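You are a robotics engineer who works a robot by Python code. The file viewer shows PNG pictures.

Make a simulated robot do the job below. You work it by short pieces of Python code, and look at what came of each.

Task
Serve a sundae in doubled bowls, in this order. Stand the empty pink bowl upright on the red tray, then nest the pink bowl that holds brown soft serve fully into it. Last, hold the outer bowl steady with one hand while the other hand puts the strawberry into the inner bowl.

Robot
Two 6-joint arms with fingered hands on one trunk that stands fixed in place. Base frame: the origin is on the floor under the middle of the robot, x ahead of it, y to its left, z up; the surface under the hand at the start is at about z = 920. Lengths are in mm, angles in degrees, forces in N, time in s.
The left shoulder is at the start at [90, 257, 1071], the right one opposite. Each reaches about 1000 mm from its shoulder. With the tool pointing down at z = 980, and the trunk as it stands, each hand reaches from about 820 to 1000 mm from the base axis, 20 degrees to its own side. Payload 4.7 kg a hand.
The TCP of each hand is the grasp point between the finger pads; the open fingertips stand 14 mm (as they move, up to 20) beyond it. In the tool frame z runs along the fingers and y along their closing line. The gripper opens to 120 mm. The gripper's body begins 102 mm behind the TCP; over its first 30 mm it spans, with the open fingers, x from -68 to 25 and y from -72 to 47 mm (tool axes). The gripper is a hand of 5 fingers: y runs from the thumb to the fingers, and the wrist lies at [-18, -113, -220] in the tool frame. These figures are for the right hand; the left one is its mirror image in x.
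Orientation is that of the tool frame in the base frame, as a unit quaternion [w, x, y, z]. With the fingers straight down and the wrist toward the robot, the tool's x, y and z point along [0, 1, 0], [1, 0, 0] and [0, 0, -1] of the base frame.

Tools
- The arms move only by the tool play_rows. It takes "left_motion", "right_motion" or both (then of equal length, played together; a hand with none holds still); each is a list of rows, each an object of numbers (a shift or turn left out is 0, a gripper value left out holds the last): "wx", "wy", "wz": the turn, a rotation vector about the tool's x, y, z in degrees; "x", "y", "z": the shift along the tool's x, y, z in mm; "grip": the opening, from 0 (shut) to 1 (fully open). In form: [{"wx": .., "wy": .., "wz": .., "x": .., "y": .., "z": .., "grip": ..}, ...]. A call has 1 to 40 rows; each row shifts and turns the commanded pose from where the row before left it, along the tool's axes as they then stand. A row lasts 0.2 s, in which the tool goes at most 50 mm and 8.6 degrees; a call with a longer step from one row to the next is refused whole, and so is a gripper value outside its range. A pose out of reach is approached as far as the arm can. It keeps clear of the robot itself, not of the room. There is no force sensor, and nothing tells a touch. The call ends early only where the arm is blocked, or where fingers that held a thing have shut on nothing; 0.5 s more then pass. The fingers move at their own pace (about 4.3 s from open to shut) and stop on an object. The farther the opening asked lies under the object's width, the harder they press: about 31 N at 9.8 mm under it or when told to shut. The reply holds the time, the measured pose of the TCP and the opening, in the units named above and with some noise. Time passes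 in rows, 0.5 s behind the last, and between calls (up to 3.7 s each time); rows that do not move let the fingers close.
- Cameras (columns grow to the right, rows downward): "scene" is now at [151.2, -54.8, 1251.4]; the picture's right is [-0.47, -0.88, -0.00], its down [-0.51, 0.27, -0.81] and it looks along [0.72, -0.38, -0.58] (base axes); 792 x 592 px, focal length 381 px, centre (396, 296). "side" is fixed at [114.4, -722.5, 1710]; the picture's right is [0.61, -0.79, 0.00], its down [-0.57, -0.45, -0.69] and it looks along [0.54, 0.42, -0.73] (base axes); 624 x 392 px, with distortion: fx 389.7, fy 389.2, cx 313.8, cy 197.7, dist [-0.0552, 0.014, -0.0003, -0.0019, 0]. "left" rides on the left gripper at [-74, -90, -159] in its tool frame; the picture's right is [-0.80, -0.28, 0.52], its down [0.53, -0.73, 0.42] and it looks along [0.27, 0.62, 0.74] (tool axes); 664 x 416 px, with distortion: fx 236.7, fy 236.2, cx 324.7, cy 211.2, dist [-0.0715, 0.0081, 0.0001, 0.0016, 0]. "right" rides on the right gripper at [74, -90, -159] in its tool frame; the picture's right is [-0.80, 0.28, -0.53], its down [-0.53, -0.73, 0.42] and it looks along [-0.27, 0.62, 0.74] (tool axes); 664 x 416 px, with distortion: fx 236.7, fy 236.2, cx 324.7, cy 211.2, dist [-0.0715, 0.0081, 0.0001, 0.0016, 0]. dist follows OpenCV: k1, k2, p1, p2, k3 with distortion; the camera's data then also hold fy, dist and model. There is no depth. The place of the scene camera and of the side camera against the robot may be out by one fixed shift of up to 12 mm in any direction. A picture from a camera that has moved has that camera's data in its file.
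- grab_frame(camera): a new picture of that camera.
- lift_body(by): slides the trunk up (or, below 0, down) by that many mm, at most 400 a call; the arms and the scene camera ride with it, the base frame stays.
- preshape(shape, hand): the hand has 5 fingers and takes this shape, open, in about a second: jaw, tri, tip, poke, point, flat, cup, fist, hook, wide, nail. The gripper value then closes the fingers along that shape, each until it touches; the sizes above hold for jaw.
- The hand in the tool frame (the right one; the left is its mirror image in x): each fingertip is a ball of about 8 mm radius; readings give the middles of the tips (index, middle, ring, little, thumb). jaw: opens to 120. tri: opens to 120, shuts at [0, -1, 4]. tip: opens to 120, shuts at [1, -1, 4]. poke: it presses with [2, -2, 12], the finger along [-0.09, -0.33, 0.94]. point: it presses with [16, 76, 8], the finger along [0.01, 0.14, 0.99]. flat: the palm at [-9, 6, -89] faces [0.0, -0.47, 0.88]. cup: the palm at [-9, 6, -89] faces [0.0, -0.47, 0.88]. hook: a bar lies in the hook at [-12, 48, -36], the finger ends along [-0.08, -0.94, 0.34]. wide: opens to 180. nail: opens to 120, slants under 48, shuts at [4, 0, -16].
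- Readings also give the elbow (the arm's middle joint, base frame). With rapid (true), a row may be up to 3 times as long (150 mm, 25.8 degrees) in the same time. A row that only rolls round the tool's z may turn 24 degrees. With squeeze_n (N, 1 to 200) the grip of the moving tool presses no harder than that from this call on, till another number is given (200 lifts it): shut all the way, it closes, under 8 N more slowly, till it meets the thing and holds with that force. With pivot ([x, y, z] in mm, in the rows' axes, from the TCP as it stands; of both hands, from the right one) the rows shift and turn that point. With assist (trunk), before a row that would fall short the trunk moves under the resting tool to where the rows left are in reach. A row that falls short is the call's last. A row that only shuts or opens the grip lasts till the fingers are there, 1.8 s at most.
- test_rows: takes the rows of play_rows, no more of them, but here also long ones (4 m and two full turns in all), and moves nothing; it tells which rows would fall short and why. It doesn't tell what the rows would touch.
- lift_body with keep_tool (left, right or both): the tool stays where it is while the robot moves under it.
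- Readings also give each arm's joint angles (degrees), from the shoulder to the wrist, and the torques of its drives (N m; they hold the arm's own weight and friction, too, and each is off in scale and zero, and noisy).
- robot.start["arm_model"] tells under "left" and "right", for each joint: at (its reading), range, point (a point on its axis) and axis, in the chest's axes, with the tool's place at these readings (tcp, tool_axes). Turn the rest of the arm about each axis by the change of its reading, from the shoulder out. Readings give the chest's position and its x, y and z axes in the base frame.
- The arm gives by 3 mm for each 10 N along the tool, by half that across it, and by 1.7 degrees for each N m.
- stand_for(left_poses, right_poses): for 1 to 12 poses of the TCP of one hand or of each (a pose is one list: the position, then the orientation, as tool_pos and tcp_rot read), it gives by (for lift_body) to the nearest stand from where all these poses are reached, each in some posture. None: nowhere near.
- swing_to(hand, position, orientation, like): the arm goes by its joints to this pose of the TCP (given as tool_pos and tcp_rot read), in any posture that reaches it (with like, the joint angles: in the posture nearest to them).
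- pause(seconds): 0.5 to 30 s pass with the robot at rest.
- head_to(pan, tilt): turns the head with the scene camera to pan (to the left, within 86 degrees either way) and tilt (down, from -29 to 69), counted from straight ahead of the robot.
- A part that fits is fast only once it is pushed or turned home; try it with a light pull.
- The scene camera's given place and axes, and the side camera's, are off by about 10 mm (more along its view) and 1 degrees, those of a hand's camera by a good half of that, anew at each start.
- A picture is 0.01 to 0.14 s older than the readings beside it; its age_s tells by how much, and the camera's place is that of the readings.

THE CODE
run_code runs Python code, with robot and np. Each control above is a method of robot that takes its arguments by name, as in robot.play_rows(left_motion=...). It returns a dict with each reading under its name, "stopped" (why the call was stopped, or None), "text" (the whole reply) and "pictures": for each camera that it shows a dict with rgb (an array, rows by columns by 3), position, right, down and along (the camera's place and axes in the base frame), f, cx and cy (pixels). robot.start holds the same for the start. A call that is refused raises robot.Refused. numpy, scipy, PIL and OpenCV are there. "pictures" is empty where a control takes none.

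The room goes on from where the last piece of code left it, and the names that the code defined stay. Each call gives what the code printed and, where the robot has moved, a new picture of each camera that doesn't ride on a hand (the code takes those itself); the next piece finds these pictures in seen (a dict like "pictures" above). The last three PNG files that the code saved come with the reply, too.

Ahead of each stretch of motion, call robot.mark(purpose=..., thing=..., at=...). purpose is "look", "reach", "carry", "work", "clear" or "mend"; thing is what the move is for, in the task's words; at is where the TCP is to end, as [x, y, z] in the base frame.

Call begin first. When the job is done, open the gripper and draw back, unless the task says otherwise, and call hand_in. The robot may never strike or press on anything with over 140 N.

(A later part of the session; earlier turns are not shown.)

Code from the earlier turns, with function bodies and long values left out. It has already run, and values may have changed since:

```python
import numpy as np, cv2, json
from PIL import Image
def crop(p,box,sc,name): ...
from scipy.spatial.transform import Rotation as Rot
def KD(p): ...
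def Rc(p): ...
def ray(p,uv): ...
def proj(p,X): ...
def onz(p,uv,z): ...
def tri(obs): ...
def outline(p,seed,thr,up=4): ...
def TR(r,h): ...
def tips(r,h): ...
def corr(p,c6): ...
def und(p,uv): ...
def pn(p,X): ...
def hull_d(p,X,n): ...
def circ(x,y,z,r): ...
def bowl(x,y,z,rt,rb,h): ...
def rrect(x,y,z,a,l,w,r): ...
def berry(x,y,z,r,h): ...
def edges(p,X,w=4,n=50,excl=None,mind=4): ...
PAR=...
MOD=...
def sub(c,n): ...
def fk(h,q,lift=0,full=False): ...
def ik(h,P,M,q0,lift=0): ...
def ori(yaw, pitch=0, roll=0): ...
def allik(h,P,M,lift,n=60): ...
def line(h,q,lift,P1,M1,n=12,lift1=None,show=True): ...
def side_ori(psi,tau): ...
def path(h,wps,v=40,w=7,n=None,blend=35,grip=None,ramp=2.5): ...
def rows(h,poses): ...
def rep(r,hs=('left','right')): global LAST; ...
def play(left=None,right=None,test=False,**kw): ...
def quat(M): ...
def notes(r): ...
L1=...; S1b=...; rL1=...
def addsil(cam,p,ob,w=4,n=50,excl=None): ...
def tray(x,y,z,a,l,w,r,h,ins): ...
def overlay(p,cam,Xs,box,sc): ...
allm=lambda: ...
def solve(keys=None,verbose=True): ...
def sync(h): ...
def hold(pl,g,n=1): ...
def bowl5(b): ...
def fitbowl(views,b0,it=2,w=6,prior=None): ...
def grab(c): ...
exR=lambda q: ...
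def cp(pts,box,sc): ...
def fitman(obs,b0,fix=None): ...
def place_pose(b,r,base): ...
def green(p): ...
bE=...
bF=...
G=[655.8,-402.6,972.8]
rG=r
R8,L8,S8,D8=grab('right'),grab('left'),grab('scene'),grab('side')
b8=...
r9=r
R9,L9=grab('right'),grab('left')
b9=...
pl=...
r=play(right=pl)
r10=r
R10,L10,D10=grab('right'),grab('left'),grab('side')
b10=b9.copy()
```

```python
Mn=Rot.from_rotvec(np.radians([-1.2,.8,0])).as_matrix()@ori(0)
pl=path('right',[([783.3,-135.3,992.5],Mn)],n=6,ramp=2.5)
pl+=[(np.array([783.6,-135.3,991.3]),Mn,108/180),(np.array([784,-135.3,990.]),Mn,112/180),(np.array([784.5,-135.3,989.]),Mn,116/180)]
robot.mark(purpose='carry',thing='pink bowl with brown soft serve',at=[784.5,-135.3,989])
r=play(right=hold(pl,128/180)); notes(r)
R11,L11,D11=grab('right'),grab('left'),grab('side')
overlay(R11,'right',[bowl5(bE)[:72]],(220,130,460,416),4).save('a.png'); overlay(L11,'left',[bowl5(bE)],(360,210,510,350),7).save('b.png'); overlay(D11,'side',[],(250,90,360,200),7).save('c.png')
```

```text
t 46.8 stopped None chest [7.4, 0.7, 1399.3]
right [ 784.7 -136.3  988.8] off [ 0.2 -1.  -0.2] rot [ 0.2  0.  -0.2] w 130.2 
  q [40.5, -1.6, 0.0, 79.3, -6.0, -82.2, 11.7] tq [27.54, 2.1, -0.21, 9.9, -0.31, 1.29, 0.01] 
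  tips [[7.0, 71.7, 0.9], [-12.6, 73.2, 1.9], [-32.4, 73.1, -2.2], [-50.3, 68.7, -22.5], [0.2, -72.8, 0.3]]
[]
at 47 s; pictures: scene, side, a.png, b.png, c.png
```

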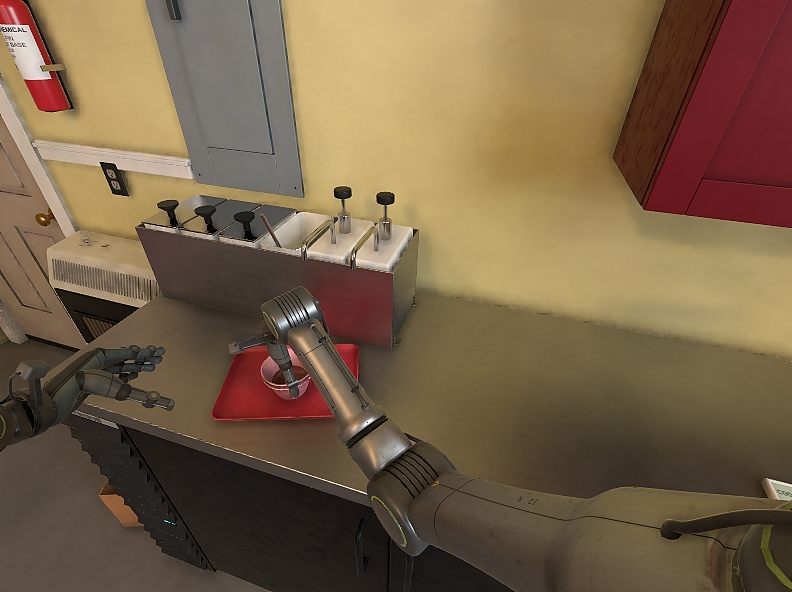

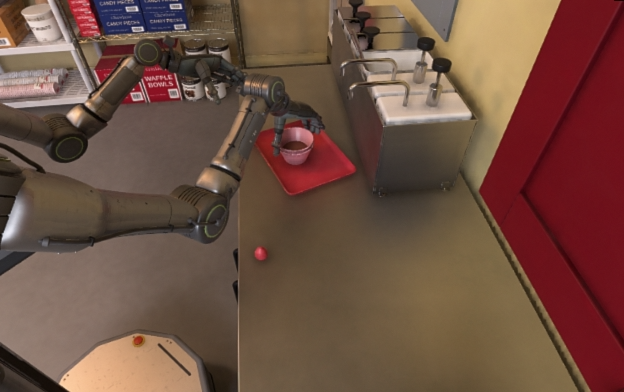

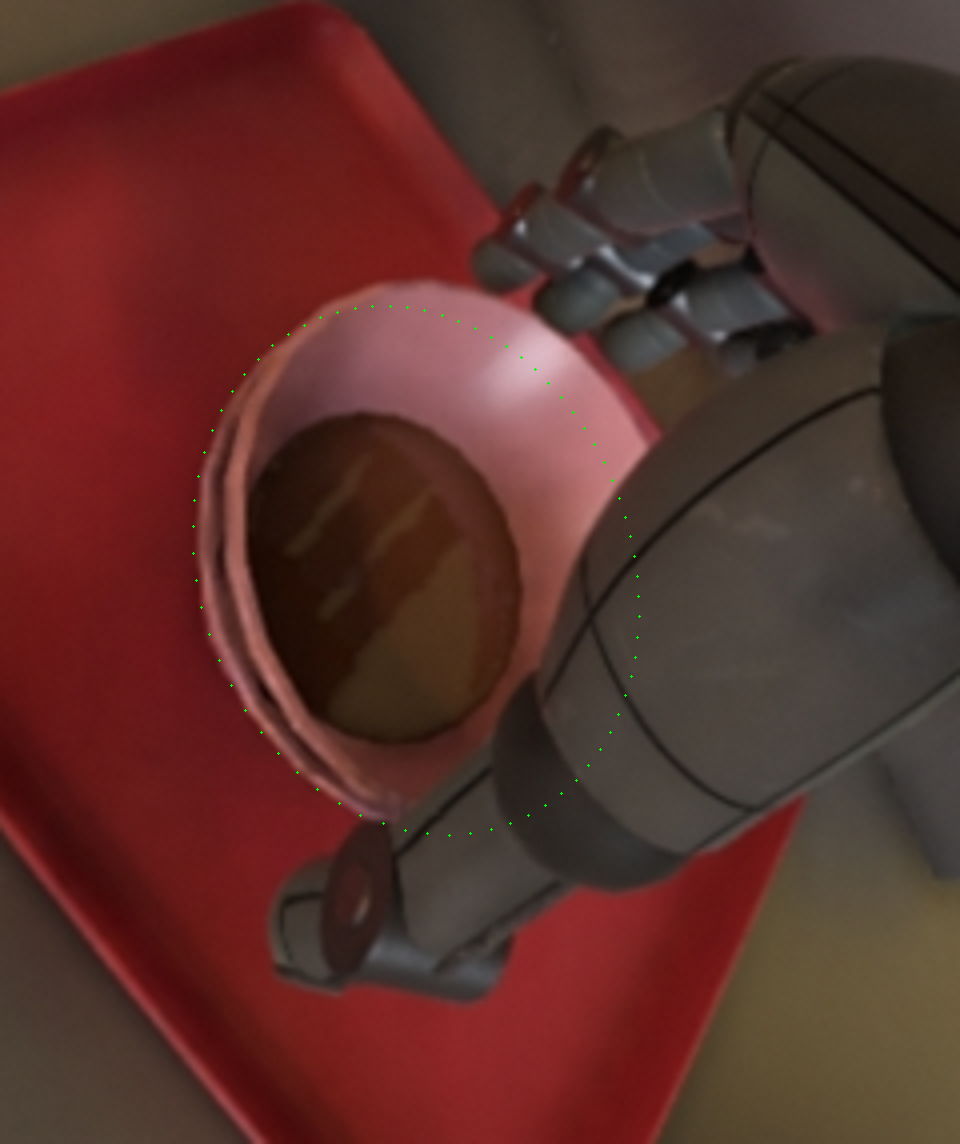

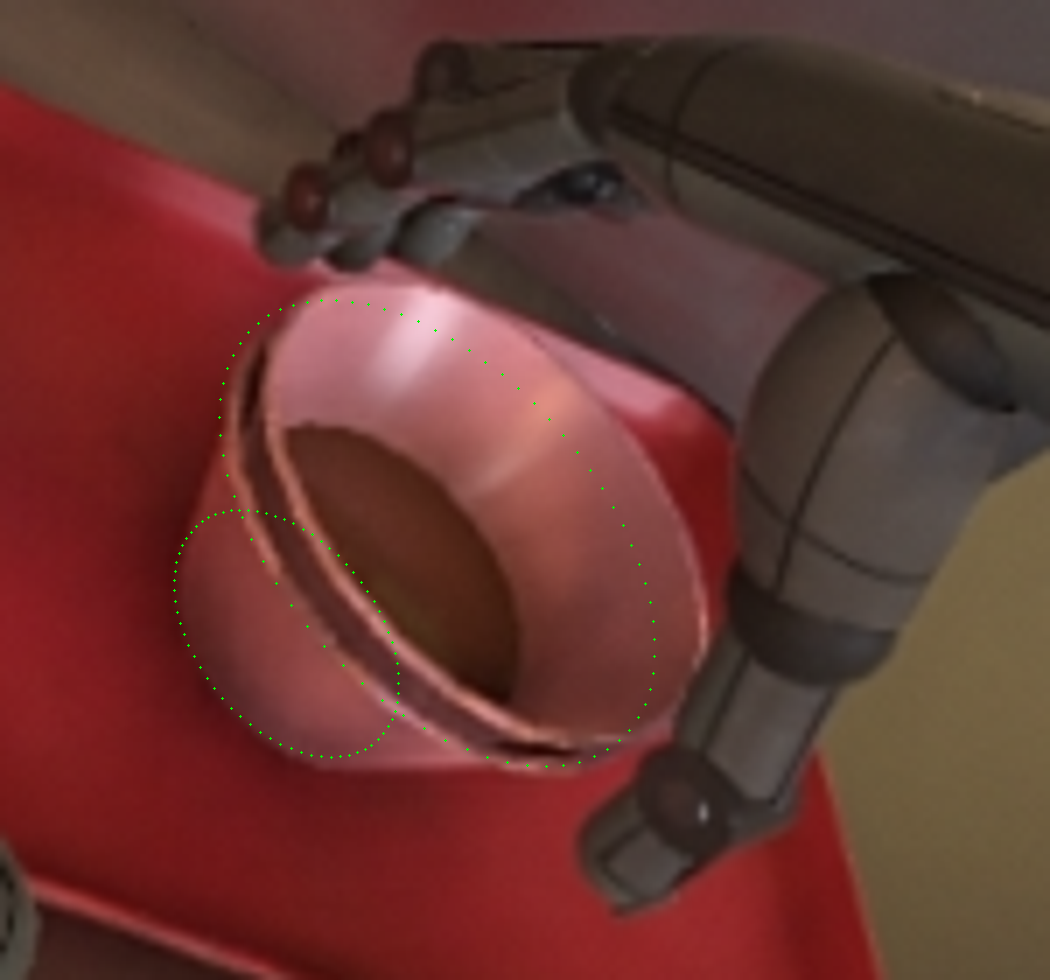

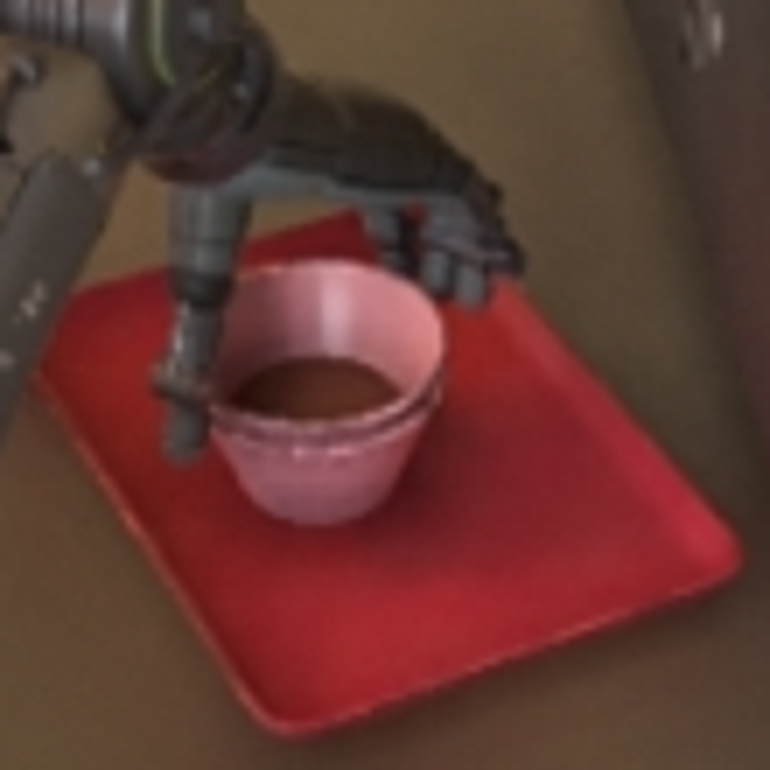

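```python
S11=grab('scene')
bx=(220,130)
bI=fitman([('right',R11,cp([(350,797),(290,735),(250,655),(228,570),(226,490),(243,410),(285,345),(360,290),(420,280),(490,293),(560,335),(610,385),(645,437)],bx,4),'rim'),
 ('left',L11,cp([(265,390),(272,460),(315,545),(400,650),(480,715),(560,745),(620,743),(685,710),(707,630),(685,530),(625,435),(540,345),(440,289),(380,277),(310,295),(275,340)],(360,210),7),'rim'),
 ('side',D11,cp([(320,258),(390,270),(435,305),(445,345),(425,390),(370,420),(310,430),(250,421)],(250,90),7),'rim')],[786,-139,993,0,0])
bO=fitman([('right',R11,cp([(360,814),(300,770),(245,700),(210,610),(198,520),(207,450),(232,400)],bx,4),'rim'),
 ('left',L11,cp([(235,375),(225,440),(243,520),(300,612),(400,712),(480,758),(550,771),(600,760)],(360,210),7),'rim'),
 ('side',D11,cp([(250,447),(310,458),(370,447),(425,412)],(250,90),7),'rim')],bE,fix=np.array([9,9,9,.1,.1]))
overlay(R11,'right',[bowl5(bI)[:72],bowl5(bO)[:72]],(255,185,400,350),7).save('a.png'); overlay(L11,'left',[bowl5(bI)[:72],bowl5(bO)[:72]],(360,210,510,350),7).save('b.png'); overlay(S11,'scene',[],(245,335,325,410),10).save('c.png')
```

```text
bowl [ 784.8 -139.7  996.     0.5   -1.6] base [ 786.4 -139.2  937.5] zmin 936.6 rms 0.55
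bowl [ 786.5 -140.1  981.     0.    -0. ] base [ 786.5 -140.1  922.5] zmin 922.5 rms 0.47
at 47 s; pictures: a.png, b.png, c.png
```

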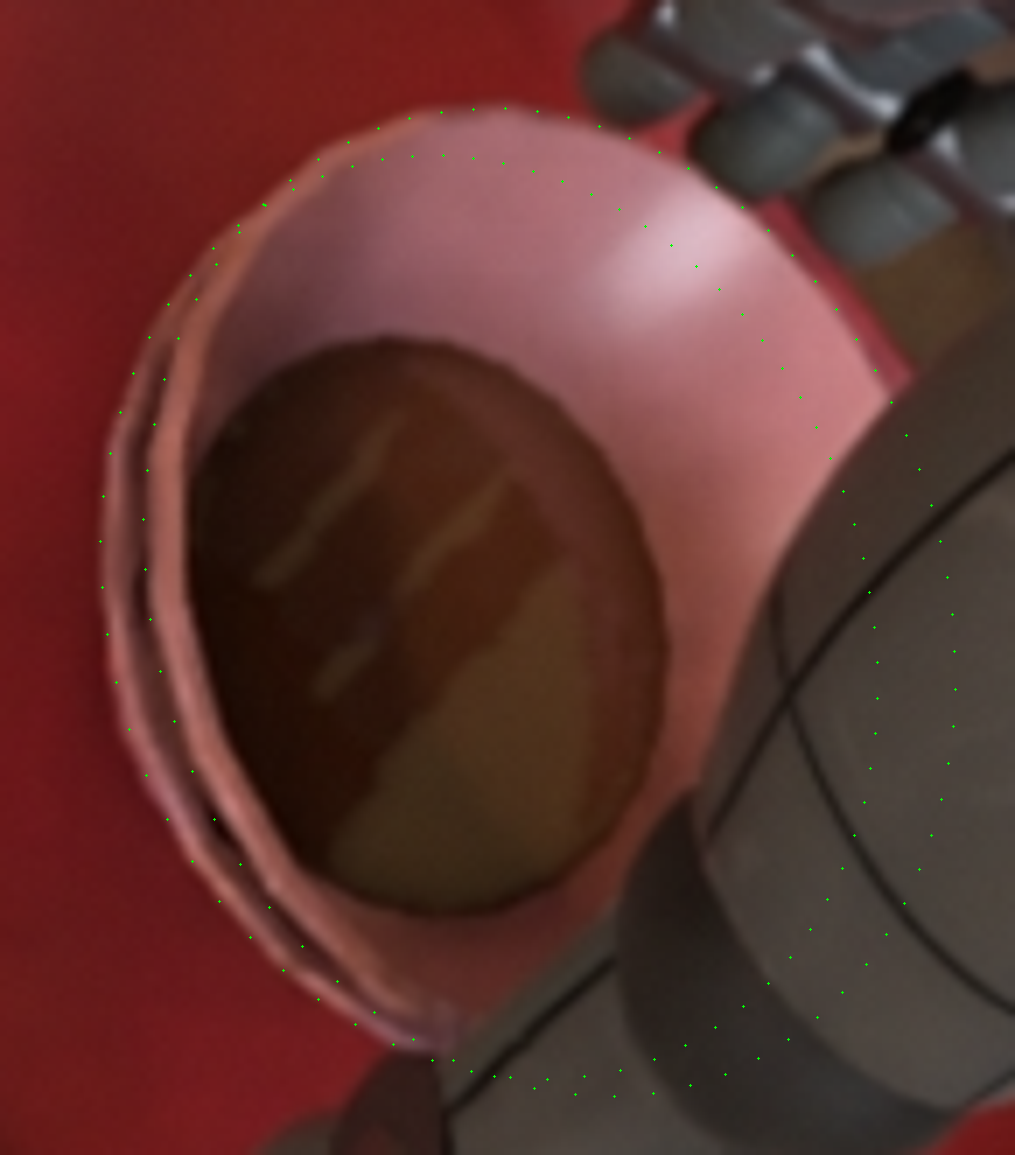

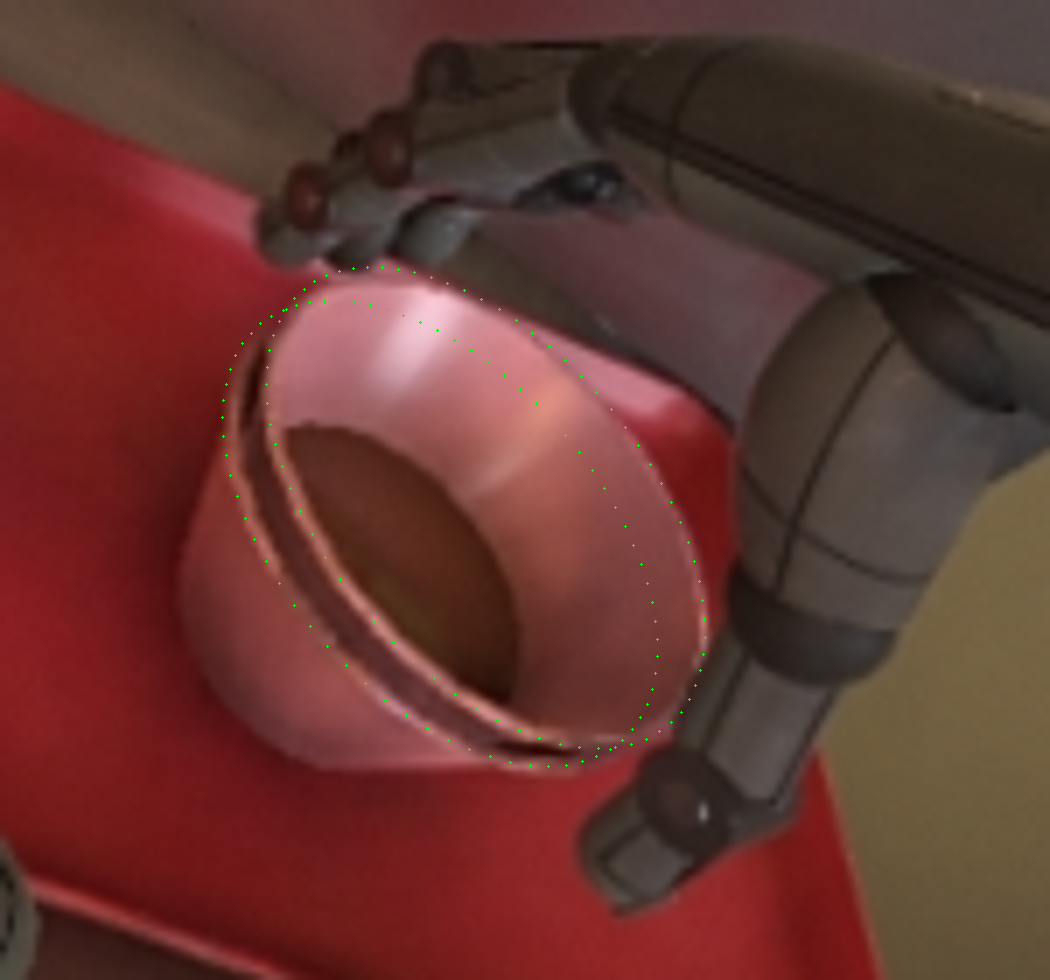

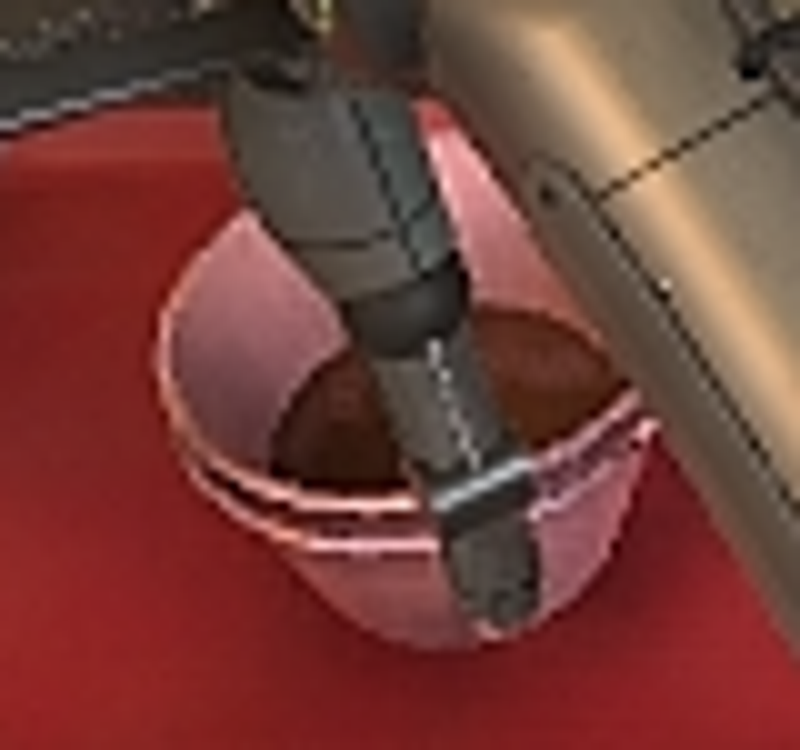

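```python
robot.mark(purpose='work',thing='pink bowl with brown soft serve (press it home)',at=[785.5,-137.3,1004.5])
pl=path('right',[([785.5,-137.3,1013],ori(0))],n=3,ramp=1.5)
pl=hold(pl,91/180)
pl+=[(np.array([785.5,-137.3,z]),ori(0),None) for z in(1010.5,1008,1006,1004.5)]
r=play(right=pl); notes(r)
R12,L12,D12=grab('right'),grab('left'),grab('side')
overlay(R12,'right',[bowl5(bI)[:72],bowl5(bO)[:72]],(235,185,400,370),6).save('a.png'); overlay(L12,'left',[bowl5(bI)[:72],bowl5(bO)[:72]],(360,210,510,350),7).save('b.png'); overlay(D12,'side',[],(250,90,360,200),7).save('c.png')
```

```text
t 50.5 stopped None chest [5.4, 0.7, 1400.0]
right [ 786.2 -138.2 1006.9] off [ 0.7 -0.9  2.4] rot [-0.2  0.2 -0.2] w 91.0 
  q [41.3, -0.7, 0.0, 80.8, -4.4, -83.8, 12.1] tq [25.3, 2.57, -0.25, 8.09, -0.22, 0.79, -0.01] 
  tips [[7.3, 53.7, 4.7], [-12.8, 52.9, 5.4], [-32.0, 50.6, -0.2], [-51.0, 52.0, -14.8], [0.1, -55.3, 4.0]]
[]
at 50 s; pictures: scene, side, a.png, b.png, c.png
```

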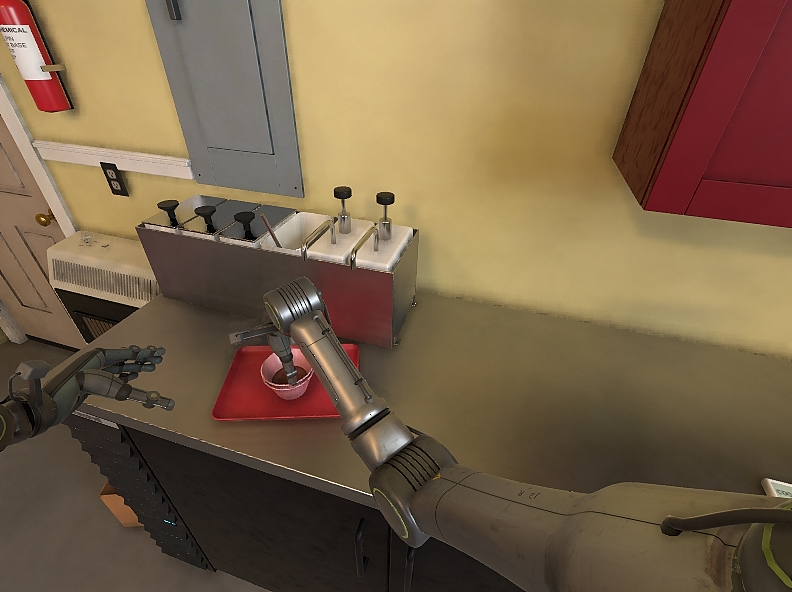

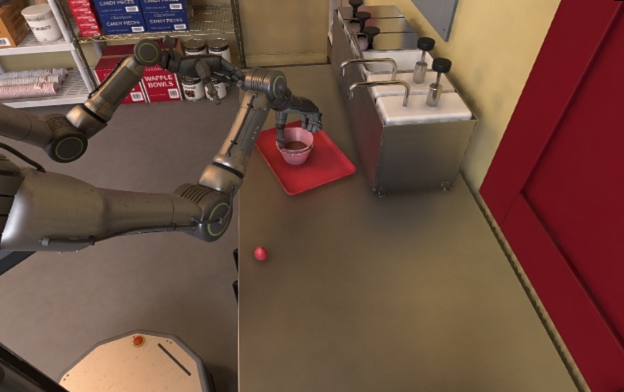

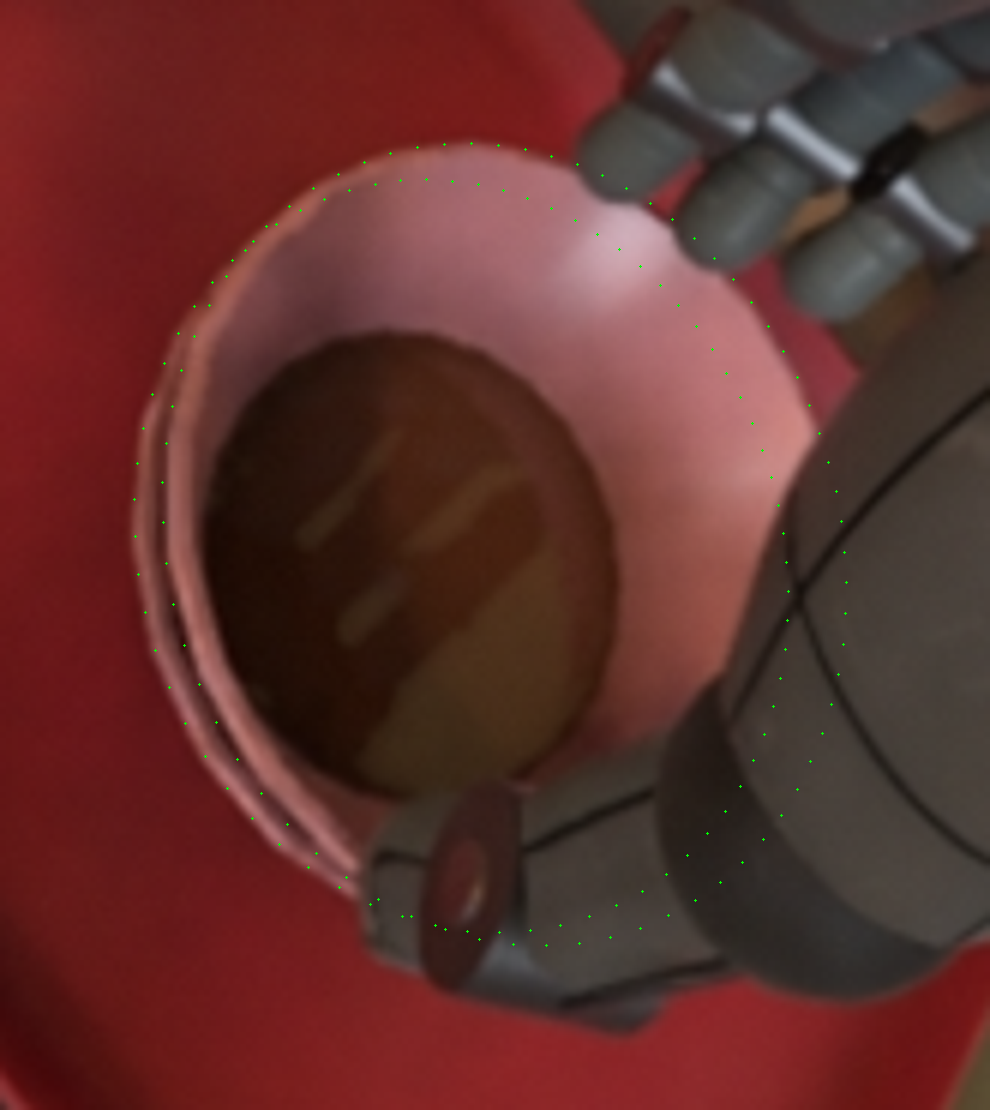

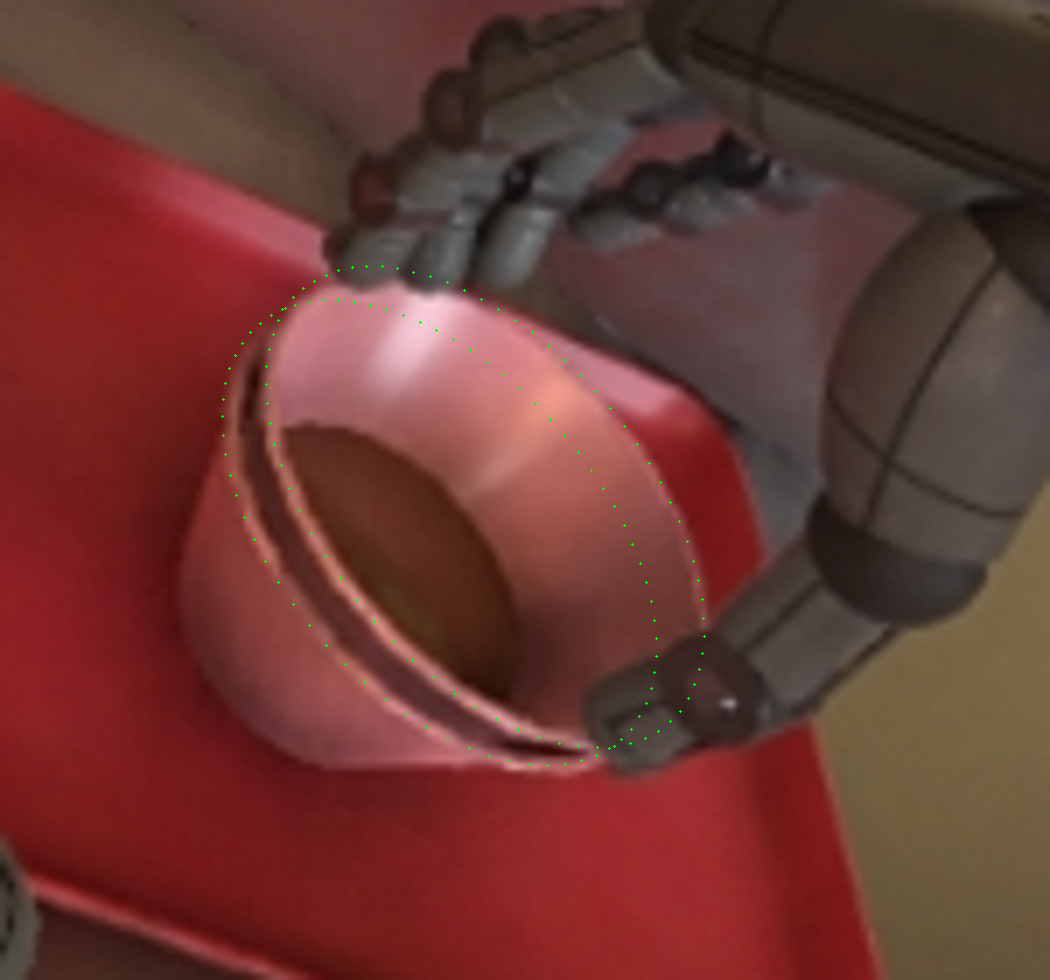

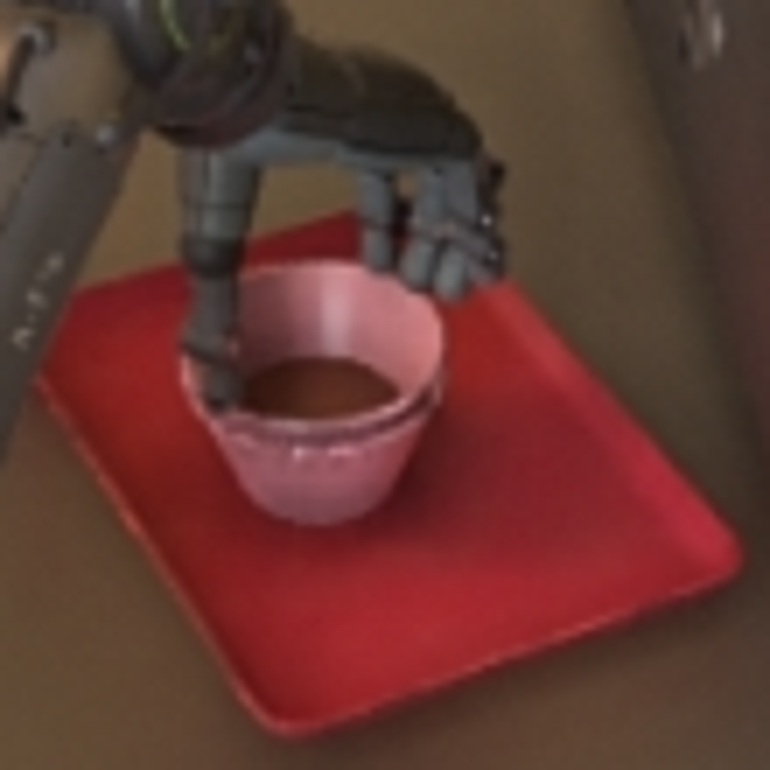

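```python
robot.mark(purpose='work',thing='pink bowl with brown soft serve (press it home)',at=[785.5,-137.3,1001.5])
r=play(right=[(np.array([785.5,-137.3,z]),ori(0),None) for z in(1003,1001.5)]); notes(r)
R13,L13,D13=grab('right'),grab('left'),grab('side')
ims=[overlay(p,'left',[],(380,240,470,330),6) for p in(L11,L12,L13)]; Image.fromarray(np.hstack([np.array(i) for i in ims])).save('a.png')
ims=[overlay(p,'side',[],(270,120,320,170),10) for p in(D11,D12,D13)]; Image.fromarray(np.hstack([np.array(i) for i in ims])).save('b.png')
```

```text
t 51.2 stopped None chest [5.0, 0.7, 1400.0]
right [ 785.5 -137.8 1004.6] off [ 0.  -0.5  3.1] rot [-0.2  0.  -0.2] w 89.0 
  q [41.2, -0.8, 0.0, 80.7, -4.6, -83.5, 12.1] tq [22.18, 0.88, -0.16, 6.35, -0.11, 0.35, -0.04] 
  tips [[7.3, 53.7, 4.7], [-13.1, 52.9, 4.1], [-31.7, 46.8, 0.6], [-51.6, 49.2, -14.0], [-0.6, -56.0, 2.7]]
[]
at 51 s; pictures: scene, side, a.png, b.png
```

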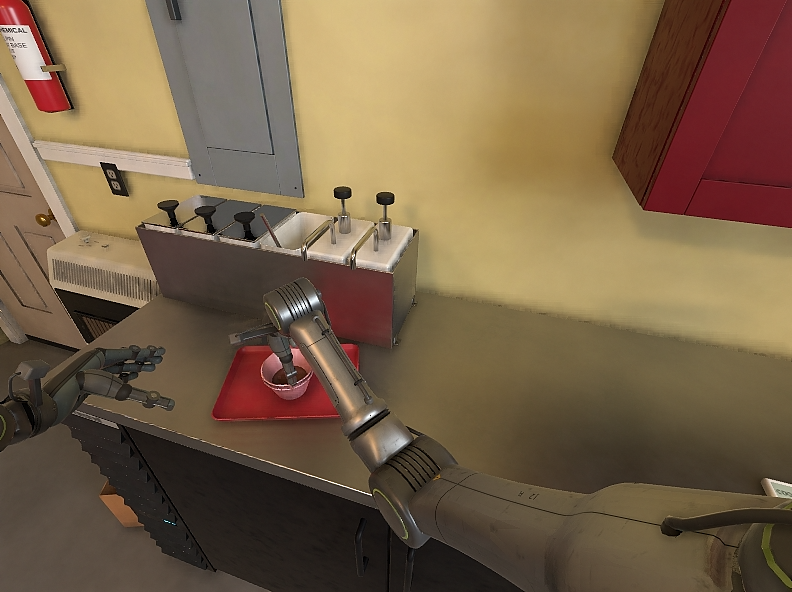

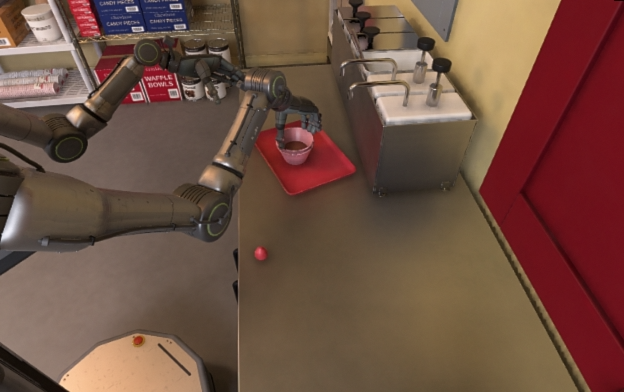

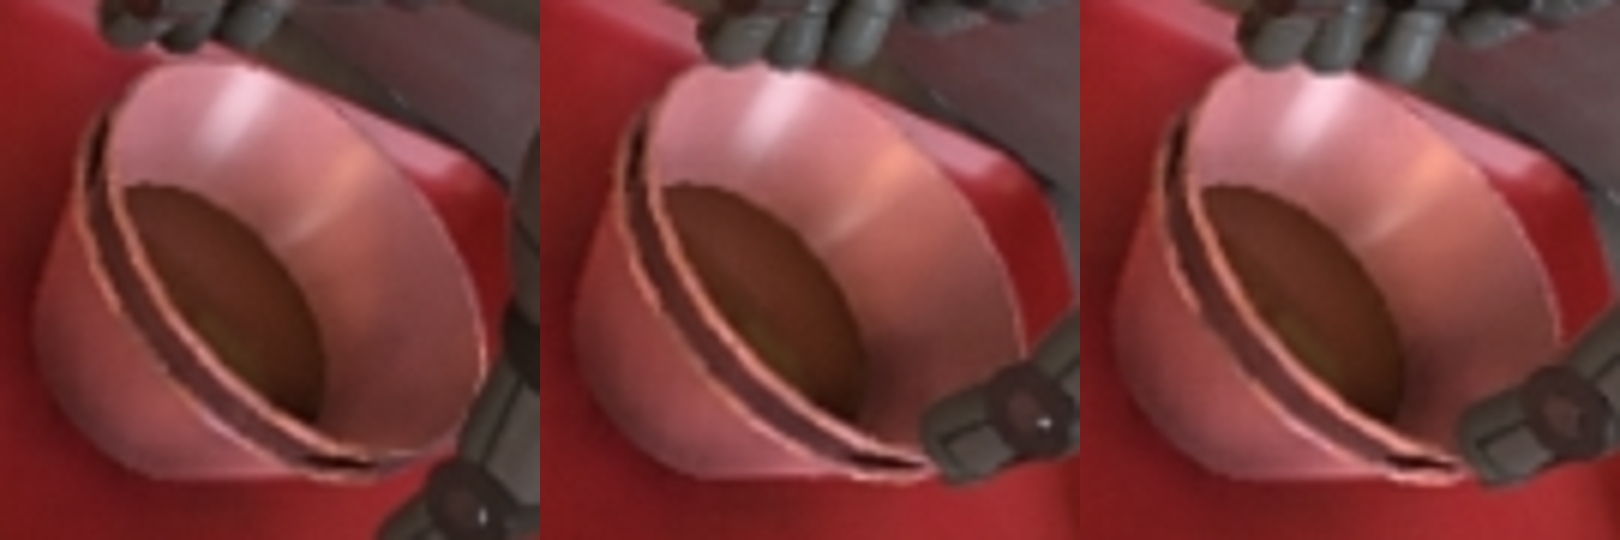

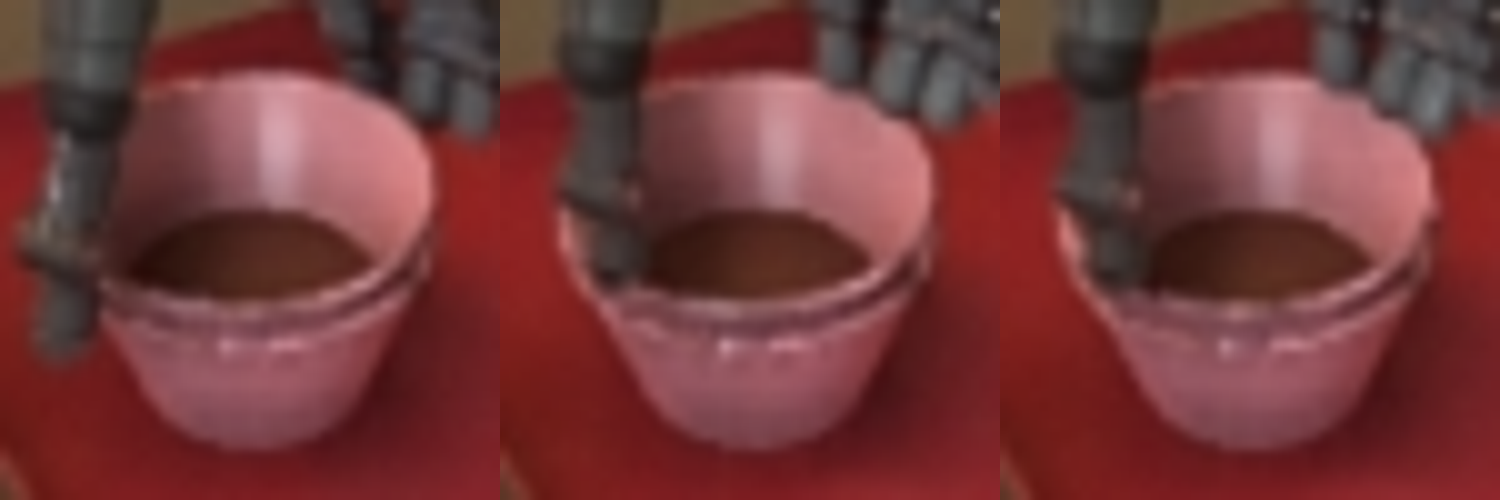

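```python
t,M=TR(r10,'right'); cl,cr=corr(L10,PAR['left']),corr(R10,PAR['right'])
for n,a,b_ in[('DIP',(385,160),(503,245)),('PIP',(472,82),(575,178)),('thIP',(720,675),(370,797)),('thMCP',(890,520),(575,725))]:
    X,e=tri([(cl,cp(a,(360,210),7)[0]),(cr,cp(b_,(220,130),4)[0])]); print(n,M.T@(X-t),e)
t,M=TR(rL1,'left'); cl,cs=corr(L1['pictures']['left'],PAR['left']),corr(S1b['pictures']['scene'],PAR['scene'])
for n,a,b_ in[('DIP',(616,362),(162,425)),('PIP',(584,338),(72,390)),('thIP',(687,645),(103,505))]:
    X,e=tri([(cl,np.array(a)/2),(cs,np.array(b_)/3)]); print('left',n,M.T@(X-t),e)
```

```text
DIP [ 13.4  63.7 -11.3] [0.5, 0.5]
PIP [ 16.8  59.3 -42.2] [0.5, 0.5]
thIP [  6.8 -55.9 -16.1] [0.7, 0.7]
thMCP [  2.6 -47.4 -56.7] [0.3, 0.3]
left DIP [-14.6  59.6 -15.8] [1.2, 1.2]
left PIP [-16.7  50.  -44. ] [1.4, 1.4]
left thIP [ -9.5 -63.3 -24.5] [0.3, 0.3]
at 51 s; pictures: none, as the robot has not moved
```

```python
def dwall(X,z0):
    rr=np.hypot(X[:,0],X[:,1]); P=np.c_[rr,X[:,2]-z0]; a=np.array([31.5,0]); b=np.array([55,58.4]); u=np.clip((P-a)@(b-a)/((b-a)@(b-a)),0,1)
    d=np.linalg.norm(P-a-u[:,None]*(b-a),axis=1); ins=(rr<31.5+23.5*P[:,1]/58.4)&(P[:,1]<58.4); return np.where(ins,-d,d)
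def chain(J,rad): return np.vstack([np.linspace(J[i],J[i+1],12) for i in range(len(J)-1)]),np.concatenate([np.linspace(rad[i],rad[i+1],12) for i in range(len(J)-1)])
FG=dict(idx=lambda y:chain([(-7,y,5),(-7,y+5,-11),(-7,58+.5*(y-57.5),-42),(-7,35,-80)],[8,8.5,9.5,11]),
 mid=lambda y:chain([(13,y,5),(13,y+10,-11),(13,66+.5*(y-57.5),-42),(13,38,-80)],[8,8.5,9.5,11]),
 th=lambda y:chain([(0,-y,4),(0,-y+3,-20),(0,-52-.5*(y-62),-57),(0,-45,-90)],[8,9,10.5,18]))
for tau,H in[(32,46),(35,44),(38,42),(42,40)]:
  for back in(3,8,13):
    M=side_ori(0,tau); t=np.array([-back,0,H]); o=[]
    for n,f in FG.items():
        for y in np.arange(75,35,-.25):
            X,rad=f(y); X=X@M.T+t; d=dwall(X,0)-rad
            if d.min()<0: break
        o.append('%s y%.0f at%s inner%.1f'%(n,y,X[d.argmin()][[0,2]].round(),(dwall(X,14.5)-rad)[X[:,2]>55].min() if (X[:,2]>55).any() else 99))
    print(tau,H,back,'floor %.1f'%((np.array([[52,55,-16],[33,55,0]])@M.T+t)[:,2].min()-8),' | '.join(o))
```

```text
32 46 3 floor 2.4 idx y60 at[ 5. 49.] inner2.9 | mid y53 at[-6. 32.] inner15.2 | th y64 at[-23.  58.] inner3.7
32 46 8 floor 2.4 idx y60 at[-0. 49.] inner4.9 | mid y52 at[-11.  32.] inner18.6 | th y62 at[-23.  55.] inner4.9
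32 46 13 floor 2.4 idx y60 at[-5. 49.] inner7.0 | mid y51 at[-16.  32.] inner22.0 | th y60 at[-28.  55.] inner5.4
35 44 3 floor 2.6 idx y59 at[ 4. 48.] inner2.1 | mid y52 at[-6. 30.] inner14.0 | th y64 at[-22.  57.] inner3.4
35 44 8 floor 2.6 idx y59 at[ 0. 47.] inner4.1 | mid y51 at[-11.  30.] inner17.4 | th y62 at[-27.  57.] inner4.6
35 44 13 floor 2.6 idx y59 at[-5. 47.] inner6.4 | mid y50 at[-16.  30.] inner20.9 | th y59 at[-29.  55.] inner5.3
38 42 3 floor 2.9 idx y58 at[-14.  59.] inner1.5 | mid y51 at[-7. 29.] inner12.6 | th y64 at[-24.  58.] inner2.9
38 42 8 floor 2.9 idx y58 at[ 0. 44.] inner3.4 | mid y50 at[-12.  29.] inner16.2 | th y62 at[-26.  56.] inner4.4
38 42 13 floor 2.9 idx y58 at[-5. 44.] inner5.5 | mid y49 at[-17.  29.] inner19.6 | th y59 at[-31.  56.] inner5.1
42 40 3 floor 4.1 idx y59 at[-13.  58.] inner0.7 | mid y50 at[-8. 27.] inner10.8 | th y64 at[-23.  58.] inner2.1
42 40 8 floor 4.1 idx y57 at[-18.  58.] inner2.2 | mid y49 at[-13.  27.] inner14.3 | th y62 at[-28.  58.] inner3.4
42 40 13 floor 4.1 idx y57 at[-5. 42.] inner4.3 | mid y48 at[-18.  27.] inner17.7 | th y60 at[-30.  56.] inner4.8
at 51 s; pictures: none, as the robot has not moved
```

```python
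YB=50; MB=ori(YB); Bxy=PAR['B'][:2]
GB=np.r_[Bxy,936.8]+MB@[2.5,0.8,0]
pl=path('right',[([783,-138,1035],ori(0)),([690,-185,1040],ori(17)),(GB+[25,12,68],ori(46)),(GB+[0,0,40],MB)],v=36,blend=28,ramp=3)
pl=[(p,M,None if i<3 else 56/180) for i,(p,M,g) in enumerate(pl)]
print([p[0].round().tolist() for p in pl[:4]])
tt=robot.test_rows(right_motion=rows('right',pl+[(GB,MB,None)]))['text']; print(tt); assert 'every row' in tt
robot.mark(purpose='reach',thing='strawberry',at=GB.tolist())
r=play(right=pl); notes(r)
R14,L14,S14,D14=grab('right'),grab('left'),grab('scene'),grab('side')
overlay(R14,'right',[MOD['B'](PAR)[::3],tips(r,'right')],(240,200,400,360),6).save('a.png'); overlay(L14,'left',[bowl5(bI)[:72],bowl5(bO)[:72]],(360,210,510,350),7).save('b.png'); overlay(S14,'scene',[],(245,335,325,410),10).save('c.png')
```

```text
[[785.0, -137.0, 1007.0], [782.0, -139.0, 1022.0], [766.0, -146.0, 1035.0], [737.0, -161.0, 1037.0]]
every row is in reach
right fingertips at the last pose, as now bent (base frame): [[487.0, -254.0, 933.0], [503.0, -267.0, 933.0], [513.0, -283.0, 937.0], [529.0, -294.0, 951.0], [423.0, -342.0, 934.0]]
t 55.5 stopped None chest [4.3, -0.9, 1399.9]
right [ 457.9 -297.   979.5] off [-0.4  1.7  2.7] rot [ 0.2 -0.2  0. ] w 56.0 
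  q [3.2, 31.7, 0.0, 127.6, 54.8, -89.8, -21.6] tq [11.46, 10.15, -0.24, 7.39, 0.4, 1.13, -0.03] 
  tips [[7.3, 36.4, 4.5], [-13.0, 35.9, 4.6], [-32.0, 37.3, -0.5], [-50.6, 38.4, -13.6], [-0.5, -37.5, 4.0]]
[]
at 56 s; pictures: scene, side, a.png, b.png, c.png
```

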